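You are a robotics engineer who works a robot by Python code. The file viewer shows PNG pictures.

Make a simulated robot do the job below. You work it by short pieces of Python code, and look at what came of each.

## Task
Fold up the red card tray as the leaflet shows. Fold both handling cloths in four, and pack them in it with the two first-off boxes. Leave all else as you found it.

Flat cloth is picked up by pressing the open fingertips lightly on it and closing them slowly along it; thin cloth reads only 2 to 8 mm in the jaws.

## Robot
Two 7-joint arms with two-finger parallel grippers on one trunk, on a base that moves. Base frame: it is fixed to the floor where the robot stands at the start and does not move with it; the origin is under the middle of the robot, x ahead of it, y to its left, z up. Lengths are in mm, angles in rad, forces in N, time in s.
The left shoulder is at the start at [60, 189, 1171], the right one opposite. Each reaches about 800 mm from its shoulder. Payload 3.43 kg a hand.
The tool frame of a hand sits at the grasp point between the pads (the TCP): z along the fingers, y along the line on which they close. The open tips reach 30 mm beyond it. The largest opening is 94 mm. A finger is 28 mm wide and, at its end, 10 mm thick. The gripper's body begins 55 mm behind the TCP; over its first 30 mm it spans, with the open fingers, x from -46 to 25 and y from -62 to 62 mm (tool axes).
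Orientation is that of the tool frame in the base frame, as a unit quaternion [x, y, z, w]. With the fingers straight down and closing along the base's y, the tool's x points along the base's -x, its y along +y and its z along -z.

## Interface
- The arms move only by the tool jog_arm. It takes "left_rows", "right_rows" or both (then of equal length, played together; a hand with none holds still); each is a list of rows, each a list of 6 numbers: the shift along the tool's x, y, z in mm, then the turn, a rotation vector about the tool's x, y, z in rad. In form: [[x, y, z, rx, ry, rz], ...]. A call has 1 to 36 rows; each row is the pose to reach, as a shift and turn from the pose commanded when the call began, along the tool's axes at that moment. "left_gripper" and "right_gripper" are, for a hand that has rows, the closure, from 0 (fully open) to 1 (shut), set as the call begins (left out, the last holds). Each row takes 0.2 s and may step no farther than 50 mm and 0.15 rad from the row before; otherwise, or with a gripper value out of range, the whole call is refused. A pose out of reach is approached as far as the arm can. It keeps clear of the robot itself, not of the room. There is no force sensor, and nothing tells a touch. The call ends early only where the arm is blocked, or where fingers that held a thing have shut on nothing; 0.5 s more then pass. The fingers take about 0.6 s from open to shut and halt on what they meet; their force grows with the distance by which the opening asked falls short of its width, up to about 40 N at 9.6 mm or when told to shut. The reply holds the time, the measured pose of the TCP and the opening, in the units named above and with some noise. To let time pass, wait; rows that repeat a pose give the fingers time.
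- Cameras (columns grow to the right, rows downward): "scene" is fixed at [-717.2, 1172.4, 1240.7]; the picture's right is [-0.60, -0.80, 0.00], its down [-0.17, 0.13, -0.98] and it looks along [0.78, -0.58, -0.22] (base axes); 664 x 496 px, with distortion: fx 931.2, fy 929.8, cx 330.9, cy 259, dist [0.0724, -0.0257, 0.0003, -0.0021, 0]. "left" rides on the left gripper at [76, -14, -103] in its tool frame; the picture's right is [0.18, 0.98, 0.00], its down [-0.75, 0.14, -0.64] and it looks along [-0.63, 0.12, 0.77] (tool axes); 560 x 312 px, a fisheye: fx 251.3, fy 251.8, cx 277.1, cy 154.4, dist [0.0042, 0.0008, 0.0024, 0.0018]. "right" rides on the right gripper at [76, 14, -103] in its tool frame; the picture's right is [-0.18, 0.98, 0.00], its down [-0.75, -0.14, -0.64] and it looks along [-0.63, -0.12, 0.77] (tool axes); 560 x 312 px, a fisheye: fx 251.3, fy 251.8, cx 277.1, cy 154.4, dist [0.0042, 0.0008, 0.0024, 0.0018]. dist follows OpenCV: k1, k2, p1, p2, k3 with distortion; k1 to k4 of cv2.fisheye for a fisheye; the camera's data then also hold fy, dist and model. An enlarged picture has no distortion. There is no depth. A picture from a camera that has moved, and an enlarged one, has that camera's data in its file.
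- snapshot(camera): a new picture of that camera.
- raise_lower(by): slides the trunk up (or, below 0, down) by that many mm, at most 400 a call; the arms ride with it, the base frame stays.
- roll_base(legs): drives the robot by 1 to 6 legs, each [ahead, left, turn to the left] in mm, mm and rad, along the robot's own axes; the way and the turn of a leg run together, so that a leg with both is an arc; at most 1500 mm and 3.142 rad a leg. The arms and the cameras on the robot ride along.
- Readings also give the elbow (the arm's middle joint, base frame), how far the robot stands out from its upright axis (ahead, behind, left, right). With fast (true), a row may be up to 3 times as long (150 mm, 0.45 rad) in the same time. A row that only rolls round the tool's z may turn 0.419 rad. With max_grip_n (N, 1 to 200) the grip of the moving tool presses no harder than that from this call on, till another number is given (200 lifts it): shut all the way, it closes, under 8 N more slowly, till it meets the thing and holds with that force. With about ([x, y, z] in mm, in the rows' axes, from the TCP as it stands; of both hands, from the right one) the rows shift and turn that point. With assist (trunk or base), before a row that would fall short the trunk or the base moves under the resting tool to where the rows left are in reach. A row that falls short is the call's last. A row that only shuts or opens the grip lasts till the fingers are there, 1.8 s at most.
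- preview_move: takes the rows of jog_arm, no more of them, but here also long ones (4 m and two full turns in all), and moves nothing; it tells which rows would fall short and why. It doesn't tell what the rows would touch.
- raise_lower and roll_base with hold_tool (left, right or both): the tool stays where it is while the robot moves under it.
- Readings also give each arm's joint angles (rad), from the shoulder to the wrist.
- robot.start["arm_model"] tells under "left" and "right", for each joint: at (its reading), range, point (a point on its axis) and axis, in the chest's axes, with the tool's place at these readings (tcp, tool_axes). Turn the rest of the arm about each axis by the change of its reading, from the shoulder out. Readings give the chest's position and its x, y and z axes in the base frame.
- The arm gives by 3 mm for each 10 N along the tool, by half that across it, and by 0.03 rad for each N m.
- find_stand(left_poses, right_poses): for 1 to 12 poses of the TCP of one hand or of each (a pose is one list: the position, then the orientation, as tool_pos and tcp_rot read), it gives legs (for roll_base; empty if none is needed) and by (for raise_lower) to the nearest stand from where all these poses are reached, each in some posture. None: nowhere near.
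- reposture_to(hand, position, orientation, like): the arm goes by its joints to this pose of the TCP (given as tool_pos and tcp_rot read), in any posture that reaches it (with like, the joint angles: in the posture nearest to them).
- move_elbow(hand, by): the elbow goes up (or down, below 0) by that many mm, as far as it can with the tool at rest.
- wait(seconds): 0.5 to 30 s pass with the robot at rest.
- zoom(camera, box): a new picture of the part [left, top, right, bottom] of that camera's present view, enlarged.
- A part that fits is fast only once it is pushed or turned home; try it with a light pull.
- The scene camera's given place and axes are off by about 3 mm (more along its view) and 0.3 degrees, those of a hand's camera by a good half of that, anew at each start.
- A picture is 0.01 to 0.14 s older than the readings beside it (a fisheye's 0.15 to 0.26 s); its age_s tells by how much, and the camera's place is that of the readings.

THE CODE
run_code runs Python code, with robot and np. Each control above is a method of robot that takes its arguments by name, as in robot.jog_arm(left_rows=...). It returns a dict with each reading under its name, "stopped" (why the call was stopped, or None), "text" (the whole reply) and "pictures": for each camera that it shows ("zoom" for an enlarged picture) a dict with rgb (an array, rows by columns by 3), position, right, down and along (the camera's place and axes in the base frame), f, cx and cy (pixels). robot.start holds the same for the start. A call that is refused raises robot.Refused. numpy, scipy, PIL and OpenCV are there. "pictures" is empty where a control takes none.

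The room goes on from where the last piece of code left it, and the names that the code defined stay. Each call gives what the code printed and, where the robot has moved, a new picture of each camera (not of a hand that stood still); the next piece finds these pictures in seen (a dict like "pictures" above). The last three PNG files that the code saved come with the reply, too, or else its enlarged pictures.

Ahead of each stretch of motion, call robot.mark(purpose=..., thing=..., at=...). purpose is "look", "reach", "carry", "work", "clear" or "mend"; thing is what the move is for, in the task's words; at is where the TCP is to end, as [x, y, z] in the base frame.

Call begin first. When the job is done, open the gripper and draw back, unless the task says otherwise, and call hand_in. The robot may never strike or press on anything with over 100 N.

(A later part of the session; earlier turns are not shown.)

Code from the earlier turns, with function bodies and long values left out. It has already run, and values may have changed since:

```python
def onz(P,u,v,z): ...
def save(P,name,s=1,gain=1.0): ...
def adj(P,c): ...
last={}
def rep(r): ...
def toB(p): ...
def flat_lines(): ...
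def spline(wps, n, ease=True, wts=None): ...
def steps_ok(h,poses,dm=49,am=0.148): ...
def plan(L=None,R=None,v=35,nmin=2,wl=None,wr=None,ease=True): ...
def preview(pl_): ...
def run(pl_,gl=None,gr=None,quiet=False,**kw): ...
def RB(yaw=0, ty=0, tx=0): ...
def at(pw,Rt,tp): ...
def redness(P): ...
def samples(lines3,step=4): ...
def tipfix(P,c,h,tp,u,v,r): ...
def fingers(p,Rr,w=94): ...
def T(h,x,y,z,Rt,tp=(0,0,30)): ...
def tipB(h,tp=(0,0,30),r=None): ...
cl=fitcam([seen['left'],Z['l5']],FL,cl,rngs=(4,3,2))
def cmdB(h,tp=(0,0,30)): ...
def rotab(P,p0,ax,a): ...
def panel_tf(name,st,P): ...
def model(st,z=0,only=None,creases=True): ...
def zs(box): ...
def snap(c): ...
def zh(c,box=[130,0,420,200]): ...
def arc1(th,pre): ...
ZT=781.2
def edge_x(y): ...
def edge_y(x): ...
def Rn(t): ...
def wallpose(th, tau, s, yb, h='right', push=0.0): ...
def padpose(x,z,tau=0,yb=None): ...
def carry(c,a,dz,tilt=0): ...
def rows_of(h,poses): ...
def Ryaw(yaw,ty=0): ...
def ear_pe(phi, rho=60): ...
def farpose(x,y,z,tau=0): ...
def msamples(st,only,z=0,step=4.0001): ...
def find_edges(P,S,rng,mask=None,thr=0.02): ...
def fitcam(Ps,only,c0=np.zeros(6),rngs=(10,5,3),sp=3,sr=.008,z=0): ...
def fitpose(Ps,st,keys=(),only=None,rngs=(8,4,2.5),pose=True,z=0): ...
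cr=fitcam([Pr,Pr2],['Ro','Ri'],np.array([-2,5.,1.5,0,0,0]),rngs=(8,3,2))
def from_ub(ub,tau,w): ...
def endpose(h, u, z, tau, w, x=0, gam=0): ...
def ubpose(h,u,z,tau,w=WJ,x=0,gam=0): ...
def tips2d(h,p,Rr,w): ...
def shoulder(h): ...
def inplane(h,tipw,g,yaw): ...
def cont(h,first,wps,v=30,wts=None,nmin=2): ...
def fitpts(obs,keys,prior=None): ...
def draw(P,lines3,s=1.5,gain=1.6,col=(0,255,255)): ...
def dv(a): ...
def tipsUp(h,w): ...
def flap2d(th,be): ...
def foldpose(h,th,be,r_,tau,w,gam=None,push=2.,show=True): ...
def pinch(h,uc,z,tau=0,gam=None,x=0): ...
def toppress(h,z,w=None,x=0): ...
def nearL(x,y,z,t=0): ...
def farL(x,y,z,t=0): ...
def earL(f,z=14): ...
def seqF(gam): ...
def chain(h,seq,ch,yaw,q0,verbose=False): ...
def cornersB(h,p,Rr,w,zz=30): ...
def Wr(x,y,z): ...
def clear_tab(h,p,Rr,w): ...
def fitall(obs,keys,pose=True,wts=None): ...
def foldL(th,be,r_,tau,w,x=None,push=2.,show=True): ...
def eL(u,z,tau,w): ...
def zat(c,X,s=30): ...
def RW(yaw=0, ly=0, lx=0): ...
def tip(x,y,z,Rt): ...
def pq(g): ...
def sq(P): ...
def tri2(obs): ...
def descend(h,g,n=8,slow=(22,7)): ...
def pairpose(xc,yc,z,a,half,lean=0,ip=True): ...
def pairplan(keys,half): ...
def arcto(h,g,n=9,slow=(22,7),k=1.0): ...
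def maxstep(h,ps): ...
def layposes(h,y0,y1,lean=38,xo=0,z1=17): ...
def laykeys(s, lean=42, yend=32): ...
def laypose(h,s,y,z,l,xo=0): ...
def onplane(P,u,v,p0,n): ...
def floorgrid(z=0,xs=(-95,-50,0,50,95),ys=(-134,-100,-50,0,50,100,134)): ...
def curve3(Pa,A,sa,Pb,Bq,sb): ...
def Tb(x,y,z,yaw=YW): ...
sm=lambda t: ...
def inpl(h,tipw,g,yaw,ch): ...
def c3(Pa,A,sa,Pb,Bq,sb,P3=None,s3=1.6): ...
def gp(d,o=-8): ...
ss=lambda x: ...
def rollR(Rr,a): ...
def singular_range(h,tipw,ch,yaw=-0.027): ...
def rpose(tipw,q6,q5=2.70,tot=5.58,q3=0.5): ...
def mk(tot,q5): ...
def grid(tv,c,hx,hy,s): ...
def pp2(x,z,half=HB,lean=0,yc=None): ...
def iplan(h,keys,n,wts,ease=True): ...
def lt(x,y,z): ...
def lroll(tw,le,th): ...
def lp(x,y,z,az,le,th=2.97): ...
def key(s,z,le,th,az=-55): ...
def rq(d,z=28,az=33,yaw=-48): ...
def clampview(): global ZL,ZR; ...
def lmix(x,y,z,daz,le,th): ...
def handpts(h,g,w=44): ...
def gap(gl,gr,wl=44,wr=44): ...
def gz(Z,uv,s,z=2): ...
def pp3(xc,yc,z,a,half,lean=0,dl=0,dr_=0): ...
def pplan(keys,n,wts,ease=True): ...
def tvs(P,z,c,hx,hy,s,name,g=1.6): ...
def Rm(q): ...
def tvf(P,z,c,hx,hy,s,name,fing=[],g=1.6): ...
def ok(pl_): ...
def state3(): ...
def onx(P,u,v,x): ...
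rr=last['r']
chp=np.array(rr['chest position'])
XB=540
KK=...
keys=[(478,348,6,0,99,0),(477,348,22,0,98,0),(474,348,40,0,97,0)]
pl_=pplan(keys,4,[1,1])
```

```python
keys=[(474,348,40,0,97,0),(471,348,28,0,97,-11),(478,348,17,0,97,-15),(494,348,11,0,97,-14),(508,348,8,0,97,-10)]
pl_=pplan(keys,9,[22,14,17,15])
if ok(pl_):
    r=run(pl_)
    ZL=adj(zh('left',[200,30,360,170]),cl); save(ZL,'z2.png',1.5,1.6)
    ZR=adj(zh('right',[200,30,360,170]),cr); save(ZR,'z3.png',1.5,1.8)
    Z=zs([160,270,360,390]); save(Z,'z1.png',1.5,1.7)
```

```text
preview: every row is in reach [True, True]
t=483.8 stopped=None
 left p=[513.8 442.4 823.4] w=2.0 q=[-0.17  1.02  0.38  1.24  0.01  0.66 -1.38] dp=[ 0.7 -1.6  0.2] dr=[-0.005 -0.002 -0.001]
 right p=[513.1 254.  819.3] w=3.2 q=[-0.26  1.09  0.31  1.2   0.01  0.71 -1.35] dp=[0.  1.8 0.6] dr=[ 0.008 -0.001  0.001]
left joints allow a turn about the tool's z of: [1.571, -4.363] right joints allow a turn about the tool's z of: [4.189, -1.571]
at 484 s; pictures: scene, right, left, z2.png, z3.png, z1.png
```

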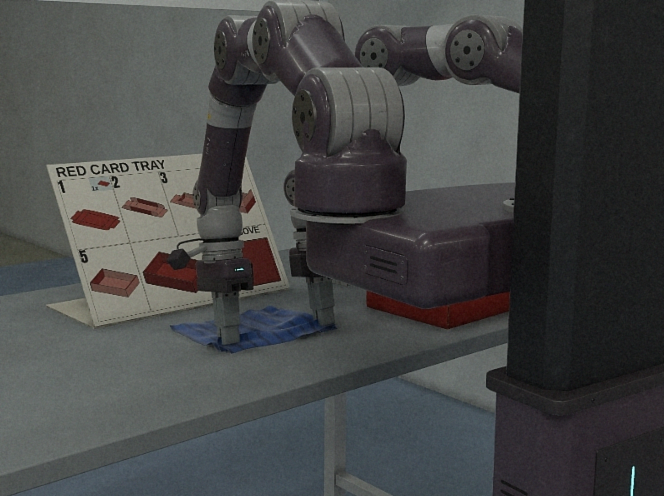

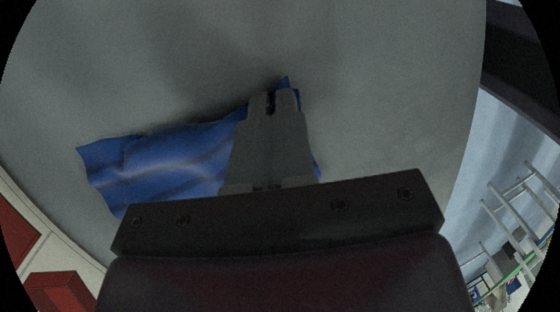

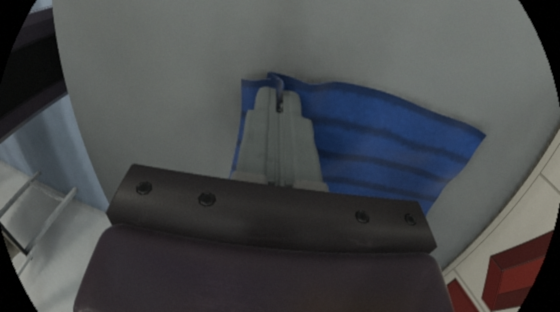

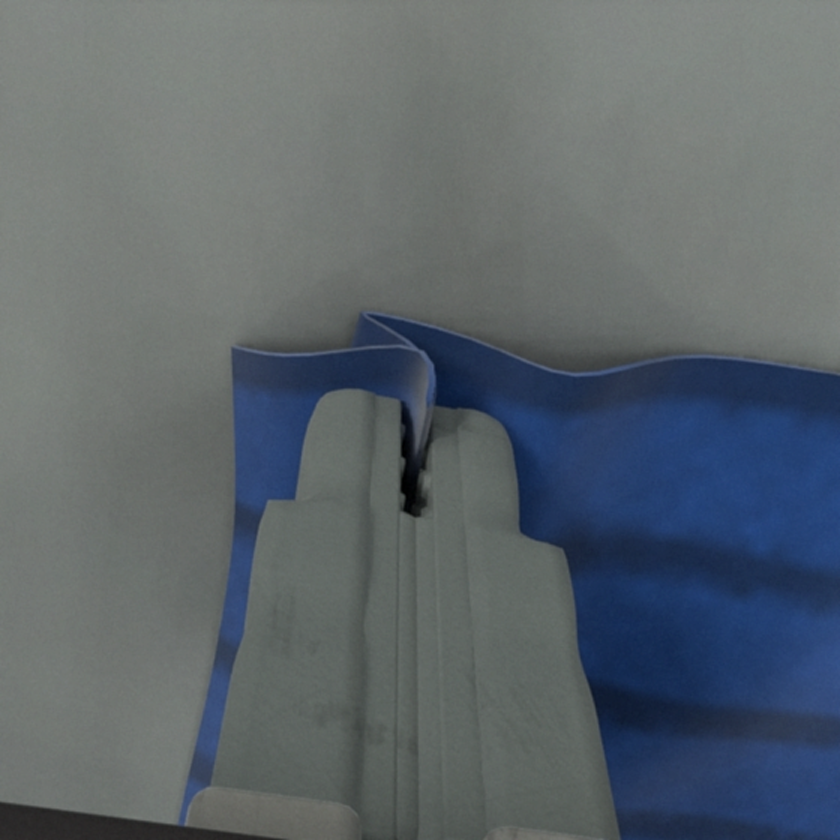

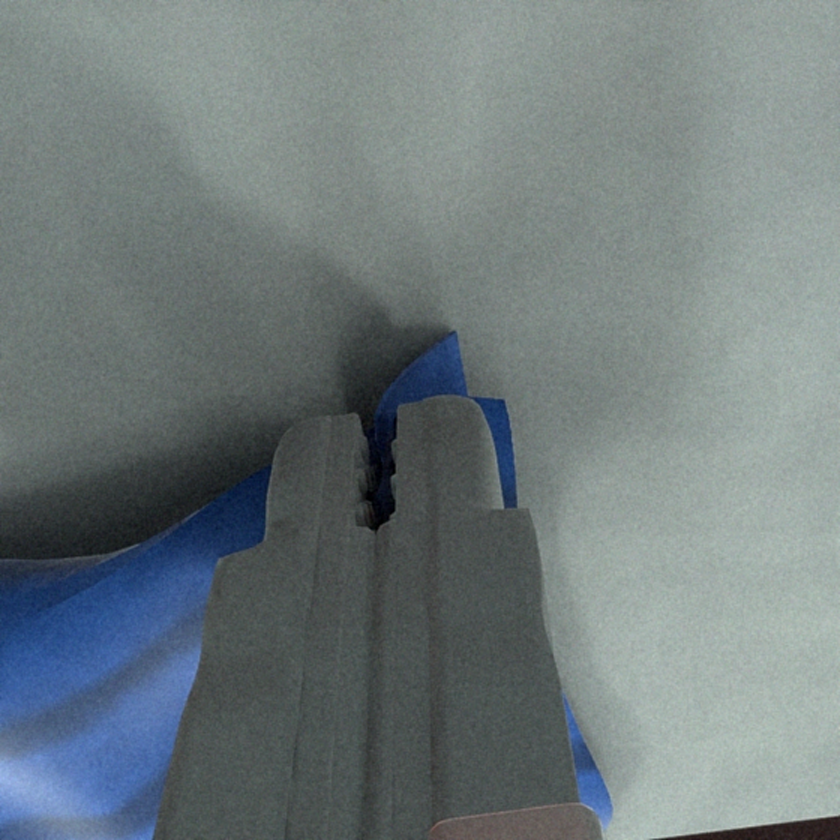

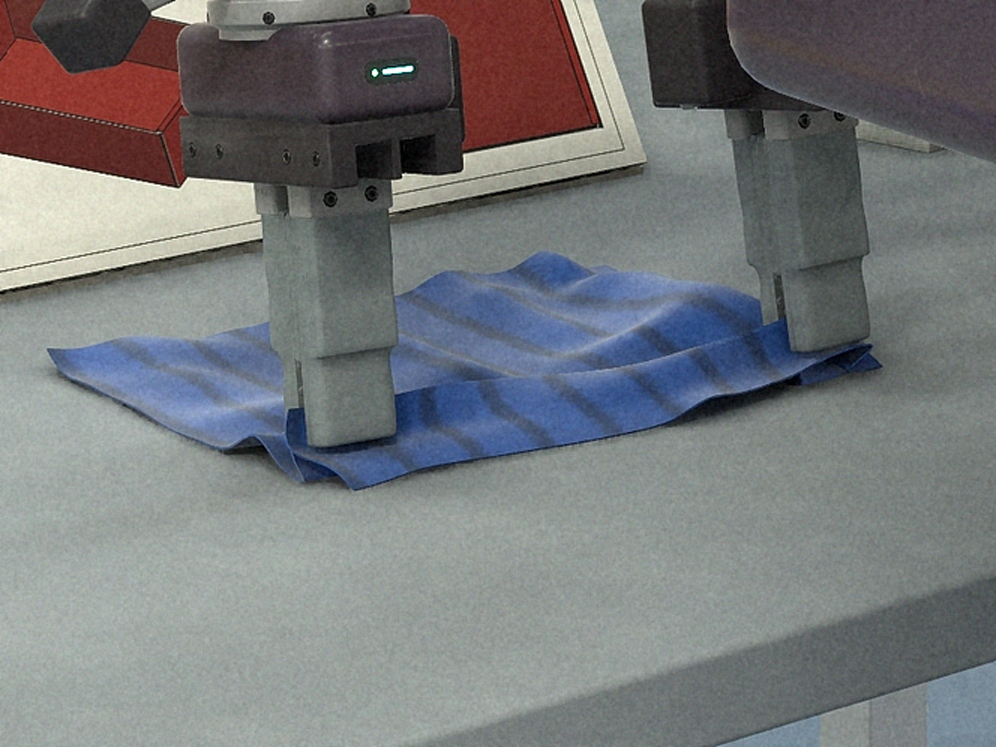

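```python
p1=pplan([(508,348,8,0,97,-10),(496,348,6.5,0,97,-5),(484,348,6,0,97,-1)],3,[1,1],ease=False)
p2=pplan([(484,348,6,0,97,-1),(480,348,20,0,97,0),(486,348,48,0,98,0),(515,348,66,0,99,0),(540,349,62,0,100,0)],8,[14,28,34,25])
pl_={h:p1[h]+p2[h] for h in p1}
if ok(pl_):
    robot.mark(purpose='clear',thing='blue handling cloth',at=[float(x) for x in pl_['left'][-1][0]])
    r=run(pl_,gl=1-54/94,gr=1-54/94)
    ZL=adj(zh('left',[110,0,450,230]),cl); save(ZL,'z2.png',1.5,1.6)
    ZR=adj(zh('right',[110,0,450,230]),cr); save(ZR,'z3.png',1.5,1.8)
    Z=zs([160,270,370,390]); save(Z,'z1.png',1.5,1.7)
```

```text
preview: every row is in reach [True, True]
t=486.5 stopped=None
 left p=[540.3 449.7 878.1] w=54.0 q=[-0.15  0.82  0.42  1.36 -0.01  0.53 -1.38] dp=[0.3 0.7 0.4] dr=[ 0.003 -0.006 -0.   ]
 right p=[539.4 248.7 873.1] w=53.6 q=[-0.24  0.9   0.35  1.32  0.    0.56 -1.36] dp=[-0.6 -0.3 -0.1] dr=[ 0.001 -0.001 -0.003]
left joints allow a turn about the tool's z of: [1.571, -4.363] right joints allow a turn about the tool's z of: [4.363, -1.571]
at 486 s; pictures: scene, right, left, z2.png, z3.png, z1.png
```

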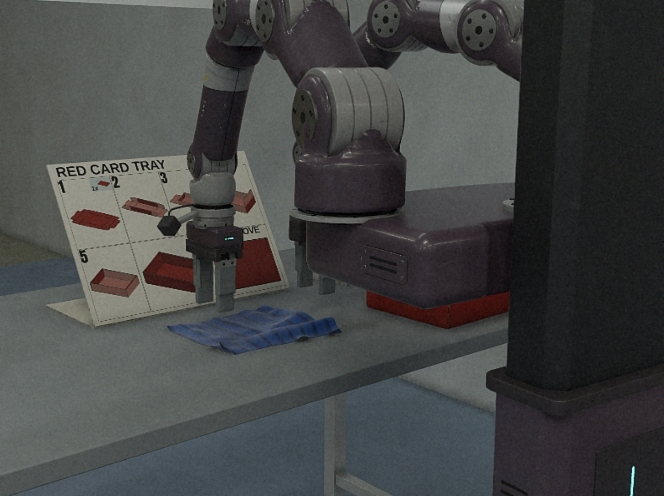

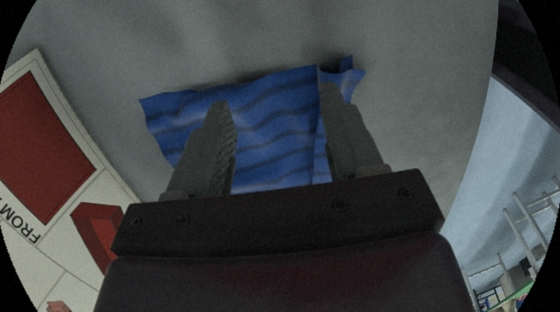

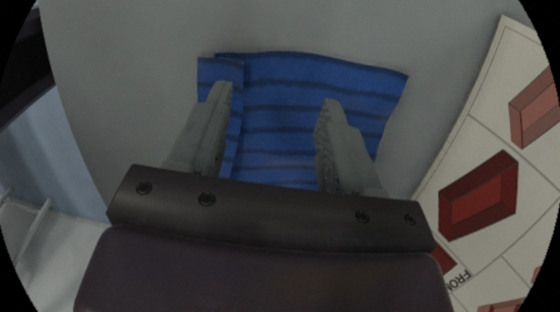

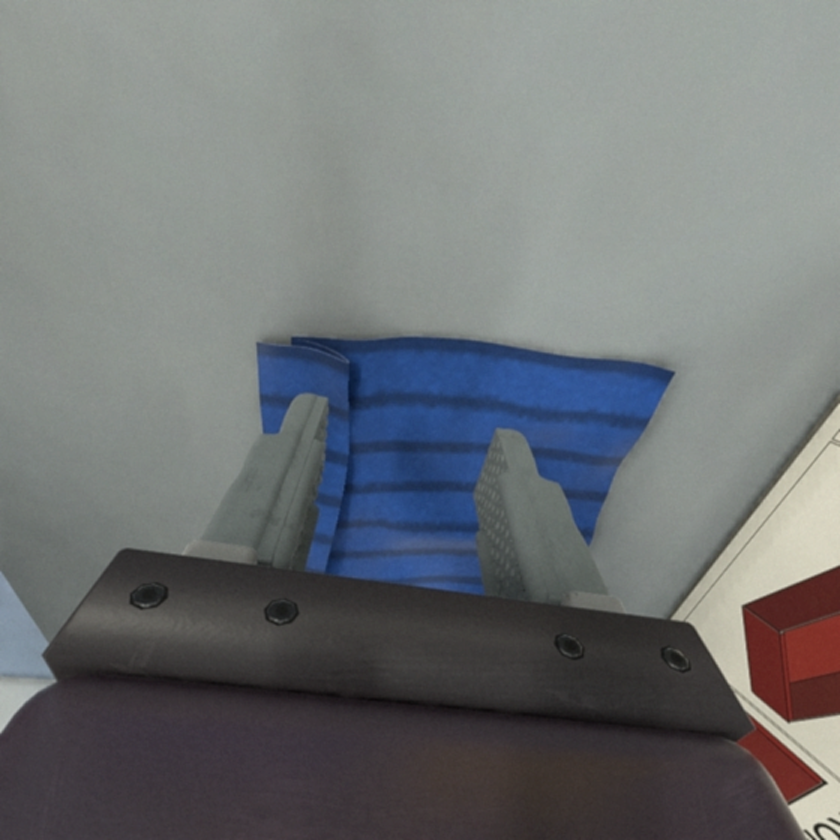

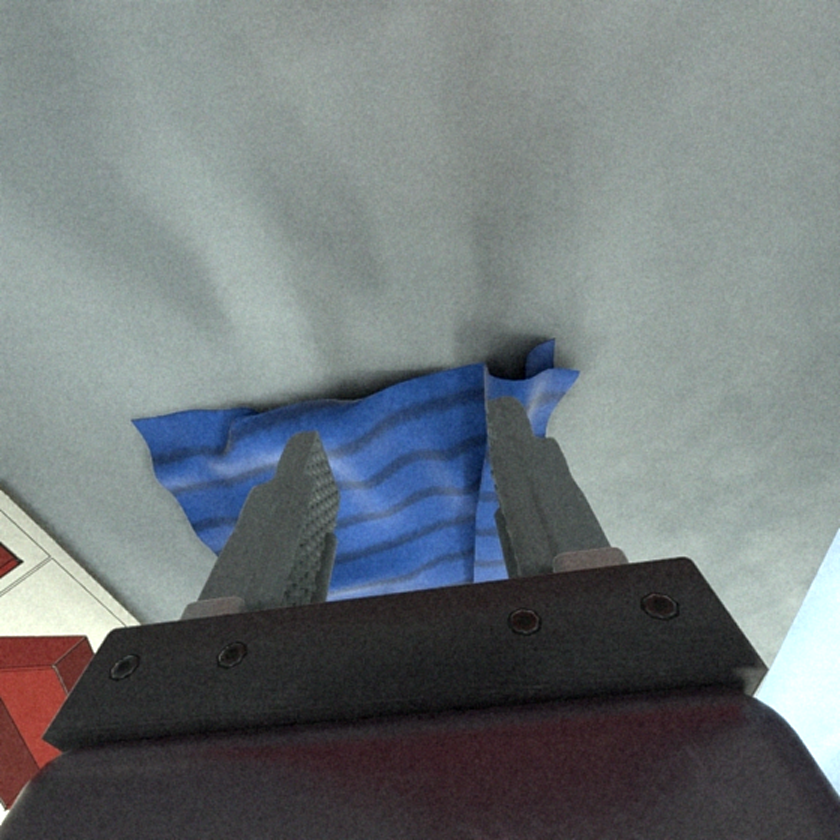

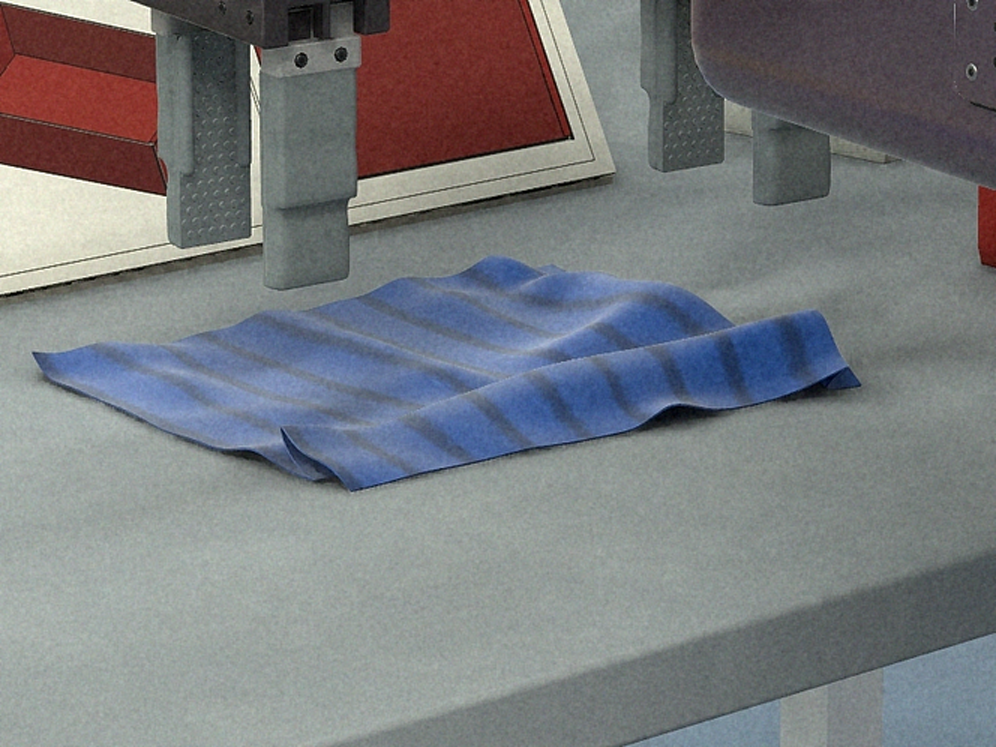

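```python
tvf(ZL,ZT+2,(560,420),130,90,3.5,'t2.png')
tvf(ZR,ZT+2,(560,290),130,90,3.5,'t1.png')
print('L tail',tri2([(Z,353/1.5,490/1.5),(ZL,257/1.5,343/1.5)]))
print('L apex',tri2([(Z,282/1.5,427/1.5),(ZL,349/1.5,361/1.5)]))
print('L low',tri2([(Z,316/1.5,482/1.5),(ZL,292/1.5,337/1.5)]))
print('L far',tri2([(Z,33/1.5,352/1.5),(ZL,675/1.5,372/1.5)]))
print('R apex',tri2([(Z,818/1.5,310/1.5),(ZR,485/1.5,363/1.5)]))
print('R tail',tri2([(Z,848/1.5,366/1.5),(ZR,580/1.5,371/1.5)]))
print('R tip',tri2([(Z,861/1.5,386/1.5),(ZR,554/1.5,338/1.5)]))
print('R far',onz(ZR,132/1.5,420/1.5,ZT+2))
print([onz(Z,u/1.5,v/1.5,ZT+1).round(1) for u,v in[(410,475),(470,462),(530,449),(590,437),(630,428),(740,410),(800,392)]])
Z6=zs([290,300,350,345]); save(Z6,'z1.png',1.5,1.7)
```

```text
L tail (array([474.352, 454.057, 782.666]), np.float64(0.9324822506994035))
L apex (array([514.514, 457.481, 794.502]), np.float64(1.4335787372560294))
L low (array([489.07 , 459.303, 782.574]), np.float64(0.9335288440009034))
L far (array([653.194, 477.823, 791.551]), np.float64(1.3105654738986618))
R apex (array([501.882, 243.32 , 802.61 ]), np.float64(1.820375711349043))
R tail (array([462.525, 258.647, 793.598]), np.float64(0.7468432047208149))
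R tip (array([470.477, 246.852, 782.204]), np.float64(0.9265688384558168))
R far [667.992 247.078 783.2  ]
[array([478.5, 428.5, 782.2]), array([478.4, 405. , 782.2]), array([478.4, 381. , 782.2]), array([477.4, 357.1, 782.2]), array([477.7, 340.4, 782.2]), array([472. , 297.7, 782.2]), array([476.7, 268.1, 782.2])]
at 486 s; pictures: t2.png, t1.png, z1.png
```

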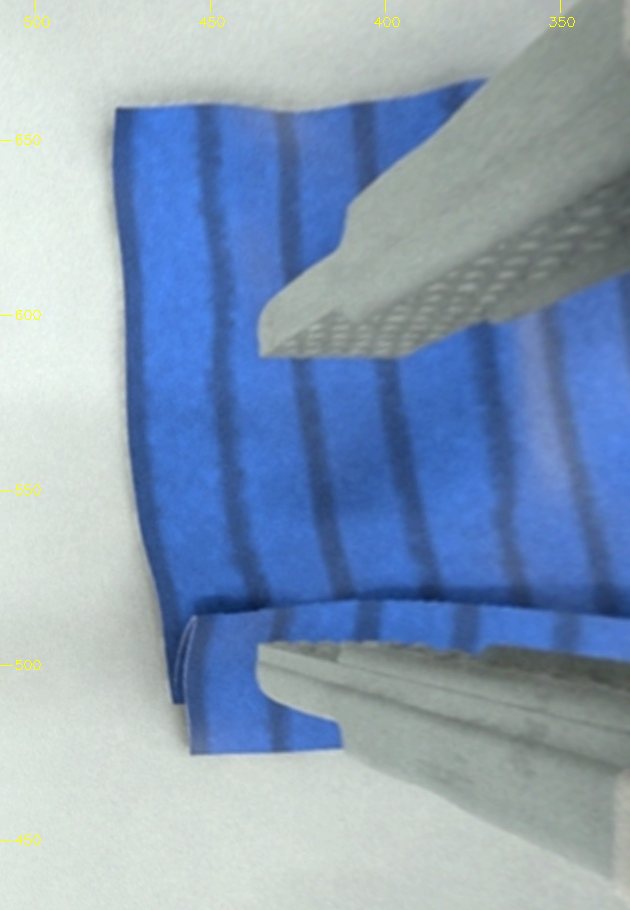

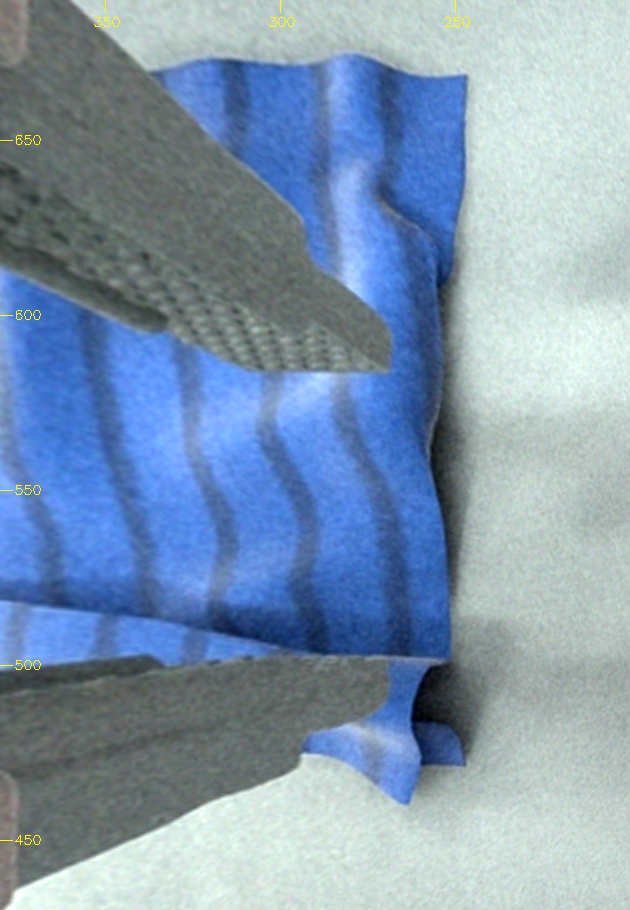

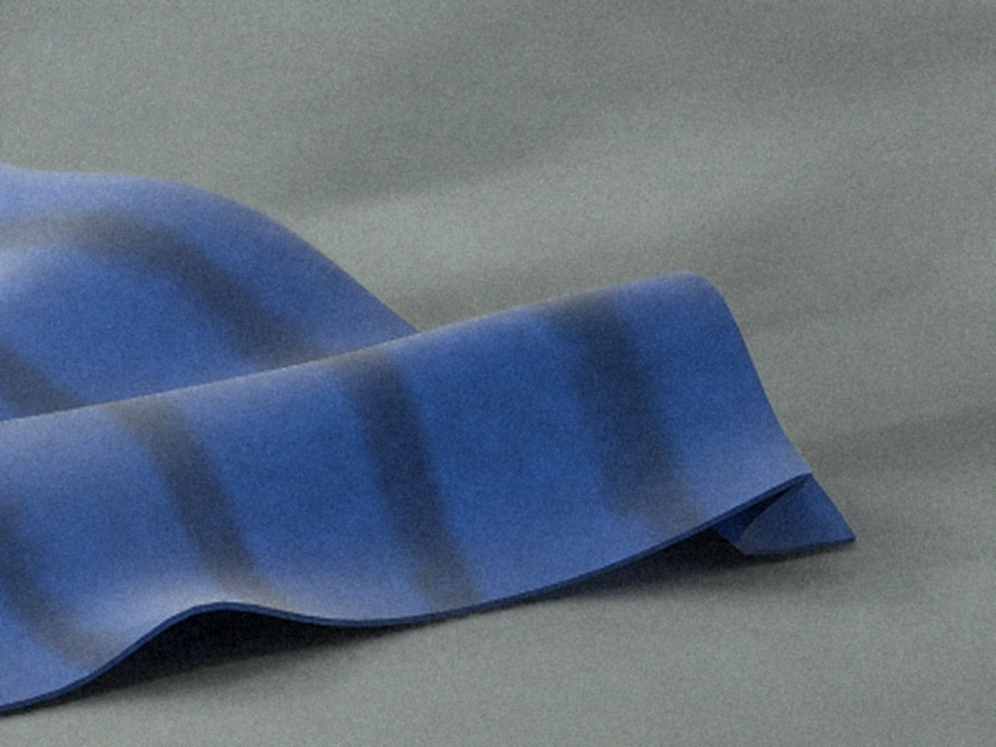

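```python
hp=np.pi/2
Lk=[(540,449,66.5,0,-hp),(515,441,44,0,-hp),(507,438,22,0,-hp),(507,438,3.0,0,-hp)]
Rk=[(540,249,62,0,hp),(511,272,46,0,hp),(501,279,24,0,hp),(501,279,-1.4,0,hp)]
pl_={'left':iplan('left',Lk,8,[30,24,36]),'right':iplan('right',Rk,8,[30,24,36])}
if ok(pl_):
    robot.mark(purpose='mend',thing='blue handling cloth (smooth out the pleat)',at=[507,438,814.2])
    r=run(pl_,gl=1-42/94,gr=1-42/94)
    ZL=adj(zh('left',[180,30,380,190]),cl); save(ZL,'z2.png',1.5,1.6)
    ZR=adj(zh('right',[180,30,380,190]),cr); save(ZR,'z3.png',1.5,1.8)
    Z=zs([200,280,360,380]); save(Z,'z1.png',1.5,1.7)
```

```text
preview: every row is in reach [True, True]
t=488.9 stopped=None
 left p=[507.3 438.4 816.2] w=40.8 q=[-0.19  0.91  0.5   1.36 -0.01  0.37 -1.34] dp=[0.3 0.4 2. ] dr=[ 0.004 -0.001  0.003]
 right p=[500.7 279.1 812.3] w=39.6 q=[-0.33  0.98  0.43  1.33 -0.    0.39 -1.26] dp=[-0.3  0.1  2.5] dr=[-0.    -0.008  0.   ]
left joints allow a turn about the tool's z of: [1.571, -4.363] right joints allow a turn about the tool's z of: [4.189, -1.745]
at 489 s; pictures: scene, right, left, z2.png, z3.png, z1.png
```

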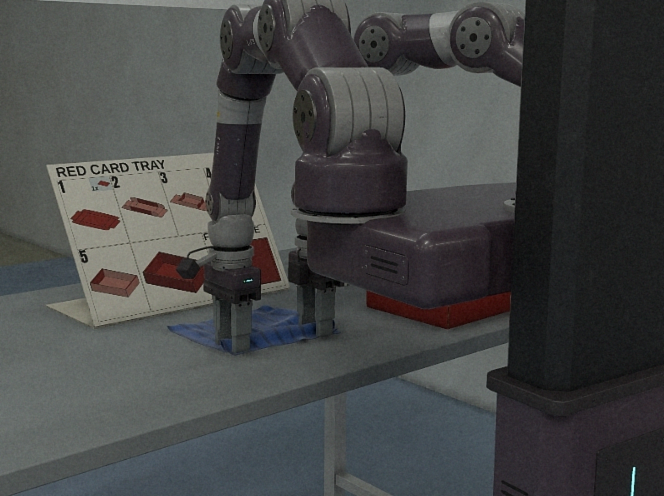

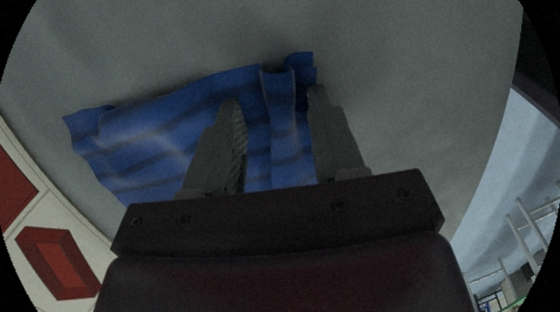

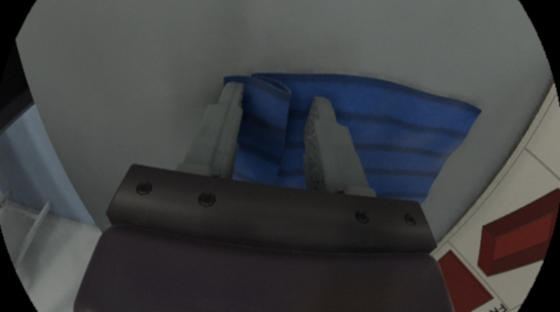

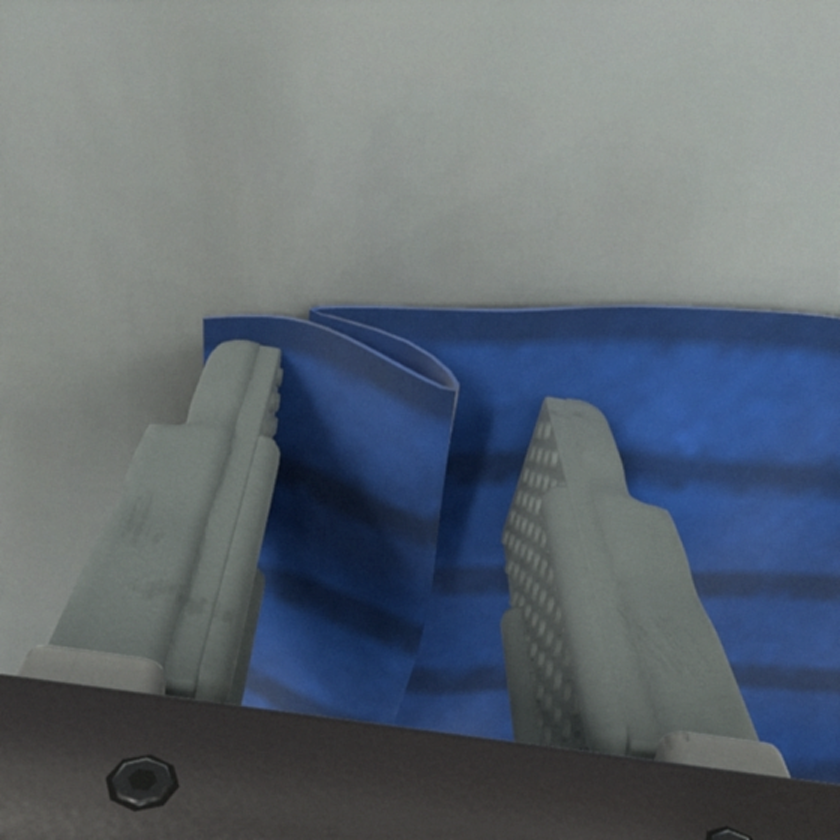

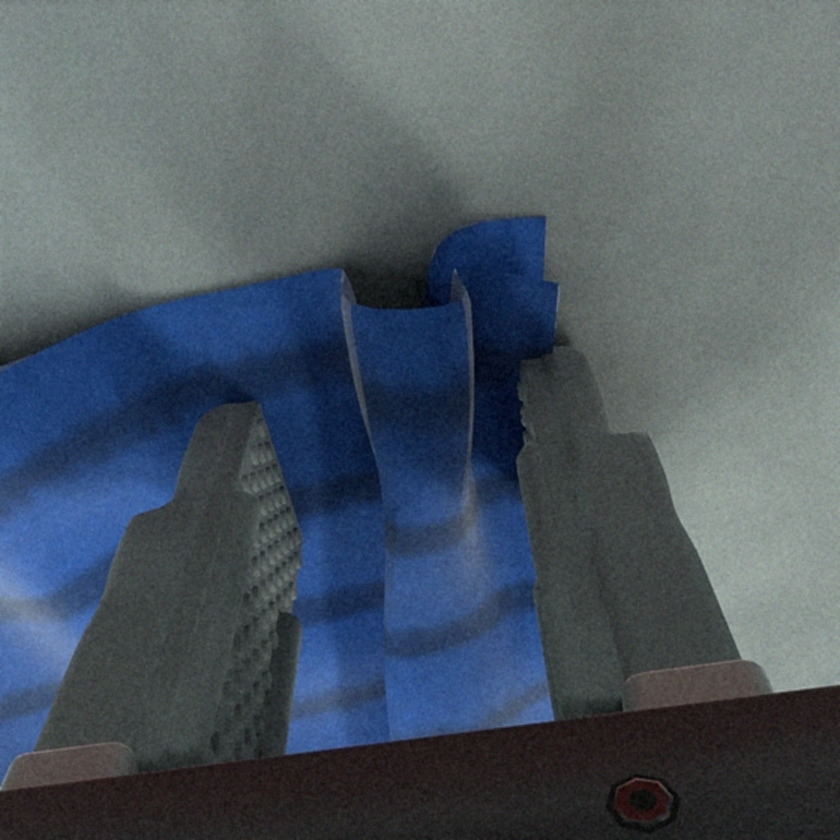

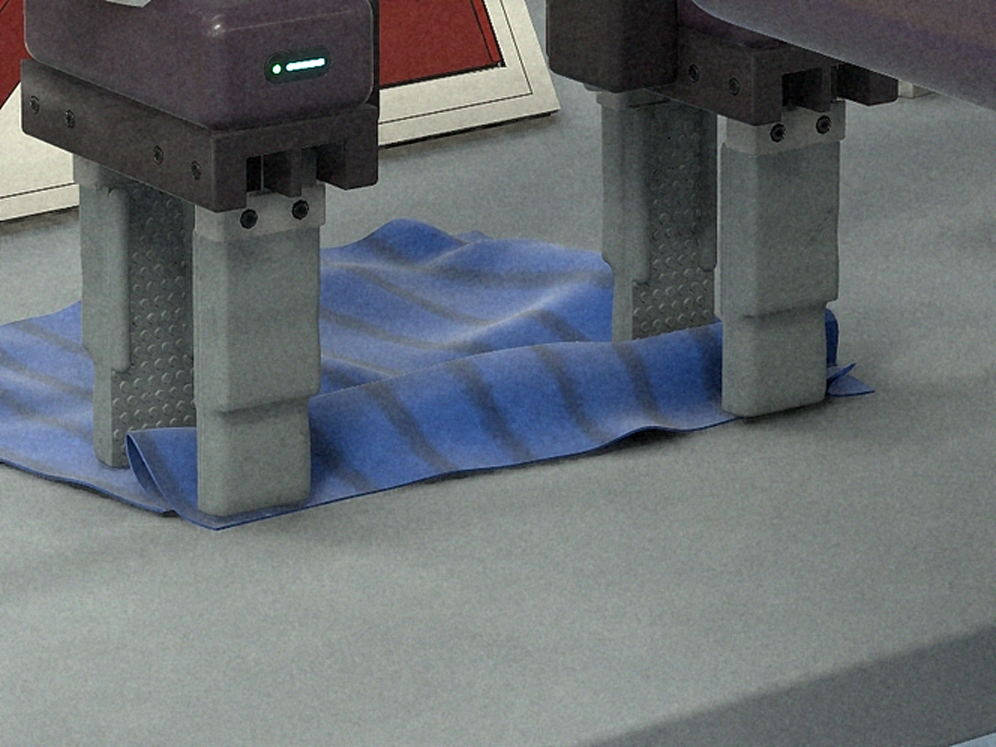

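```python
L=[inplane('left',np.array([507-d,438,ZT+3.0]),0,-hp) for d in (14,26,32,34)]
Rr_=[inplane('right',np.array([501-d,279,ZT-1.2]),0,hp) for d in (12,23,29,31)]
pl_={'left':L,'right':Rr_}
if ok(pl_):
    r=run(pl_,gl=0.0,gr=1-84/94)
    ZL=adj(zh('left',[150,30,410,210]),cl); save(ZL,'z2.png',1.5,1.6)
    ZR=adj(zh('right',[150,30,410,210]),cr); save(ZR,'z3.png',1.5,1.8)
    Z=zs([170,270,380,390]); save(Z,'z1.png',1.5,1.7)
```

```text
preview: every row is in reach [True, True]
t=490.0 stopped=None
 left p=[474.  438.4 816.1] w=94.0 q=[-0.2   0.83  0.56  1.48  0.    0.26 -1.34] dp=[1.  0.4 1.9] dr=[-0.001 -0.001 -0.   ]
 right p=[471.4 279.6 812.2] w=84.0 q=[-0.36  0.9   0.49  1.44 -0.01  0.3  -1.23] dp=[1.4 0.6 2.2] dr=[-0.    -0.011 -0.003]
left joints allow a turn about the tool's z of: [1.571, -4.189] right joints allow a turn about the tool's z of: [4.189, -1.745]
at 490 s; pictures: scene, right, left, z2.png, z3.png, z1.png
```

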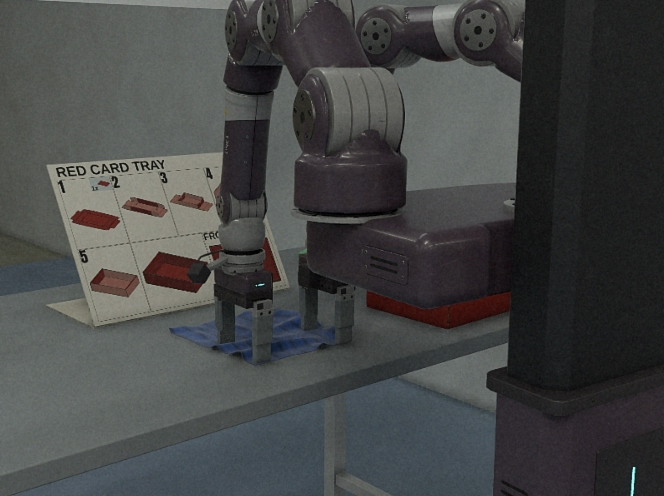

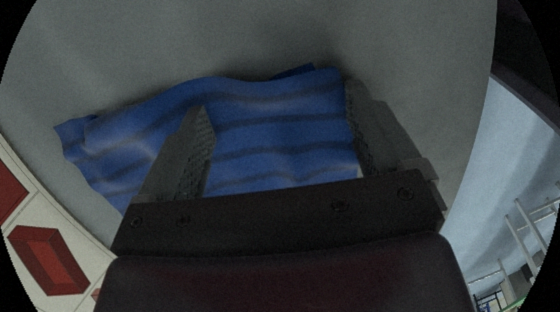

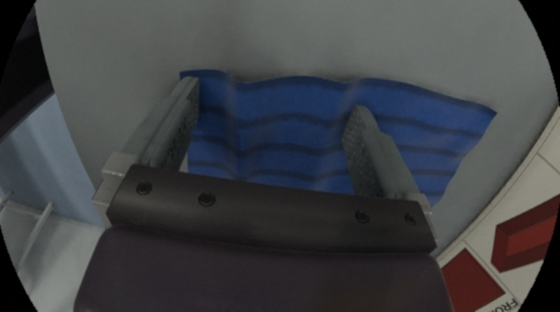

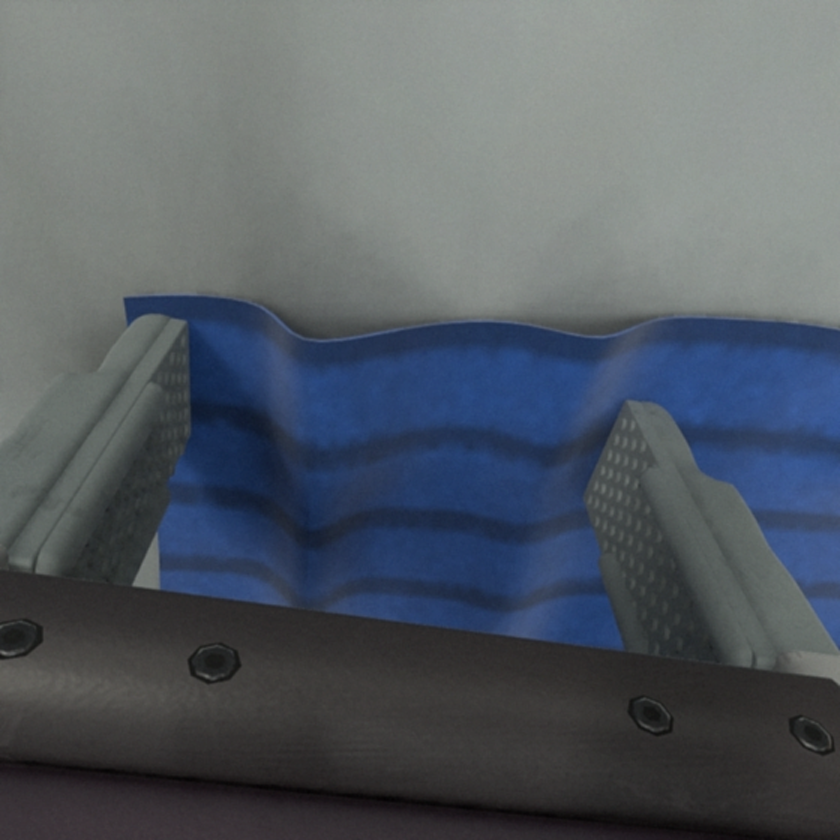

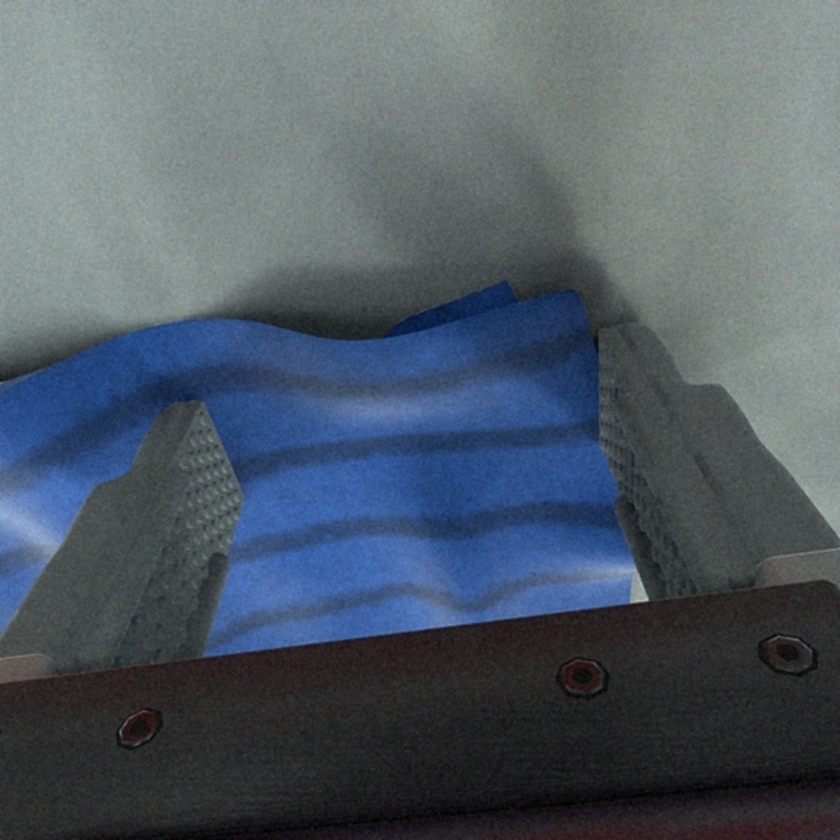

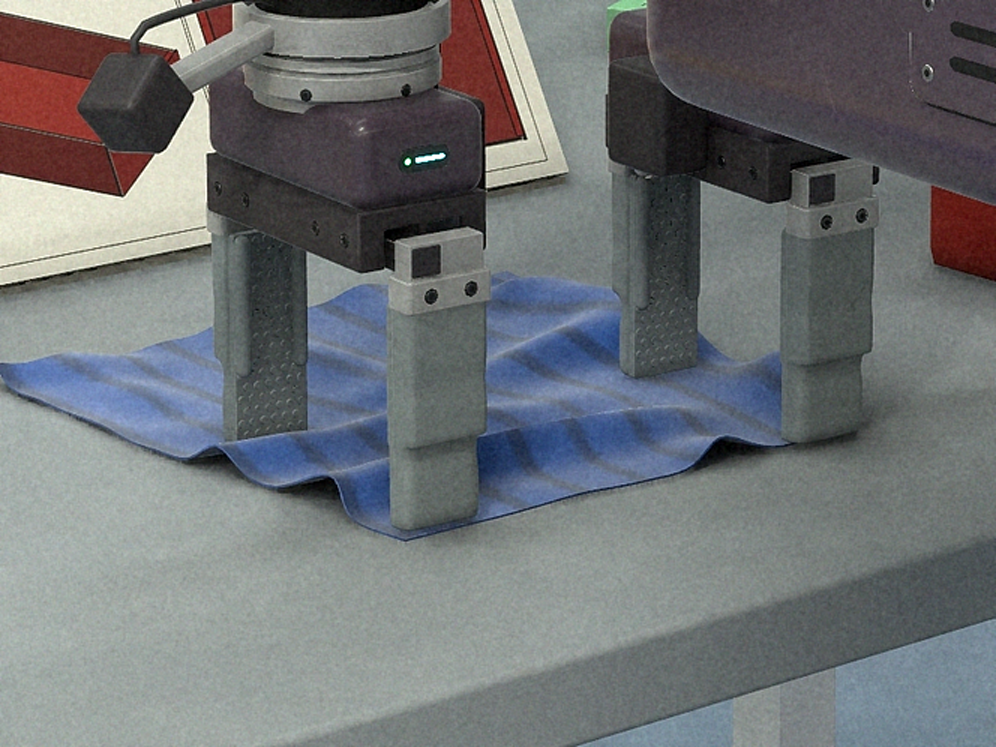

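```python
Lk=[(473,438,3,0,-hp),(474,438,20,0,-hp),(496,441,46,0,-hp),(530,446,52,0,-hp)]
Rk=[(470,279,-1.2,0,hp),(471,279,16,0,hp),(497,274,43,0,hp),(535,266,48,0,hp)]
pl_={'left':iplan('left',Lk,7,[24,34,34]),'right':iplan('right',Rk,7,[24,34,34])}
if ok(pl_):
    robot.mark(purpose='reach',thing='blue handling cloth (middle line)',at=[530,446,814.2])
    r=run({h:pl_[h][:2] for h in pl_},quiet=True)
    r=run({h:pl_[h][2:] for h in pl_},gl=1-54/94,gr=1-54/94)
    ZL=adj(zh('left',[100,0,460,230]),cl); ZR=adj(zh('right',[100,0,460,230]),cr)
    tvf(ZL,ZT+3,(540,410),140,90,3.2,'t2.png'); tvf(ZR,ZT+3,(540,300),140,90,3.2,'t1.png')
    Z=zs([160,280,370,390]); save(Z,'z1.png',1.5,1.7)
```

```text
preview: every row is in reach [True, True]
t=493.1 stopped=None
 left p=[529.3 446.4 863.5] w=54.0 q=[-0.16  0.83  0.45  1.38 -0.01  0.48 -1.37] dp=[-0.7  0.4  0.3] dr=[ 0.004 -0.007 -0.   ]
 right p=[535.7 265.9 858.9] w=53.6 q=[-0.28  0.93  0.36  1.29  0.    0.55 -1.32] dp=[ 0.7 -0.1 -0.3] dr=[ 0.001  0.001 -0.003]
left joints allow a turn about the tool's z of: [1.571, -4.363] right joints allow a turn about the tool's z of: [4.189, -1.571]
at 493 s; pictures: scene, right, left, t2.png, t1.png, z1.png
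```

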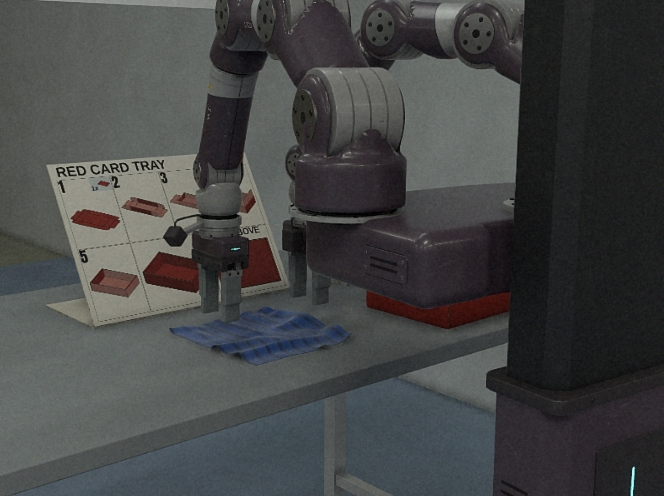

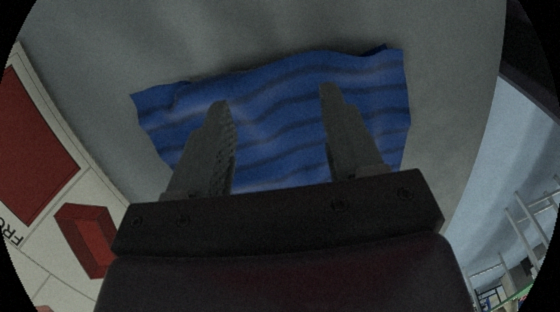

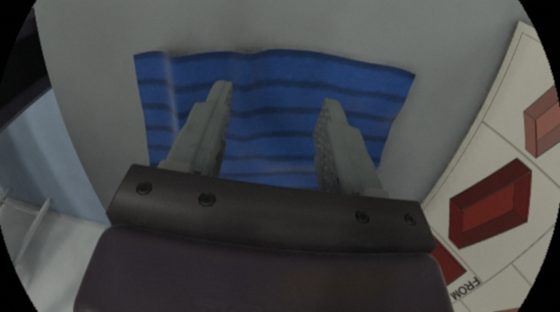

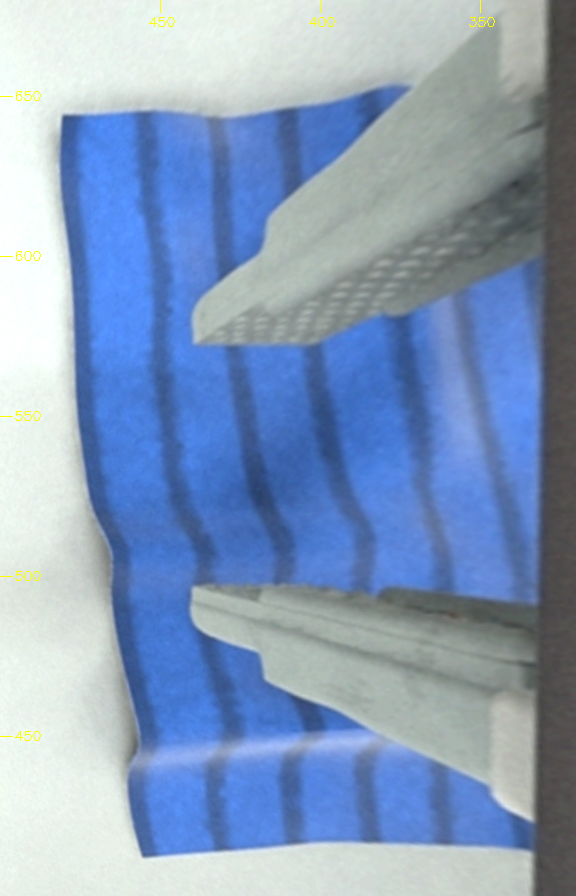

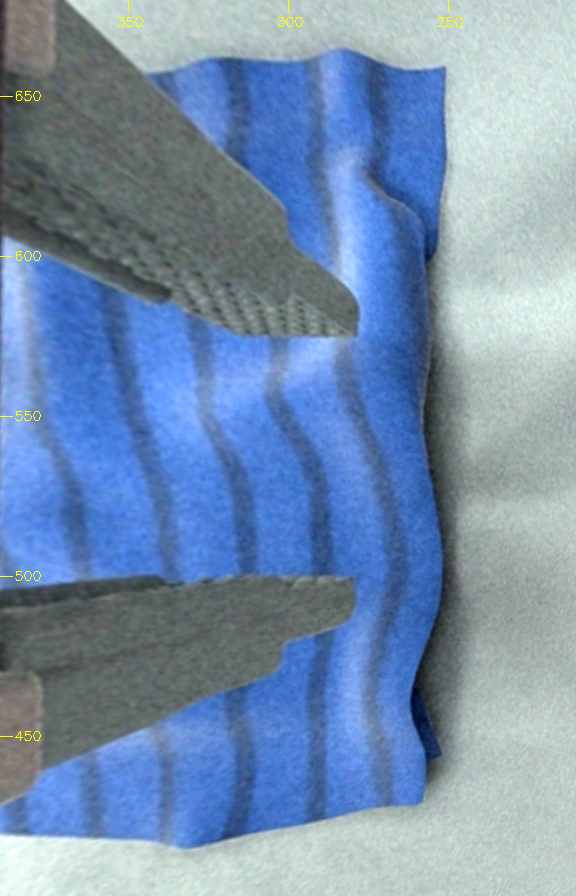

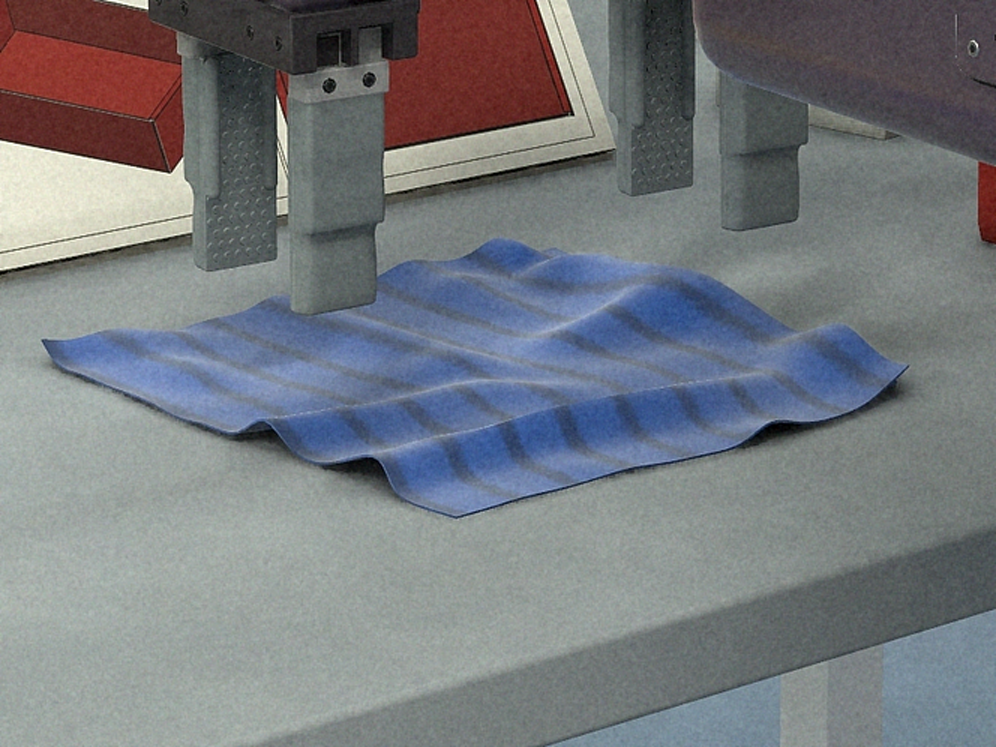

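```python
ZR2=adj(zh('right',[330,25,420,95]),cr); save(ZR2,'z2.png',1.5,2.2)
ZR3=adj(zh('right',[120,30,420,130]),cr); save(ZR3,'z3.png',1.7,2.0)
Z6=zs([310,315,360,350]); save(Z6,'z1.png',1.5,2.0)
```

```text
at 493 s; pictures: z2.png, z3.png, z1.png
```

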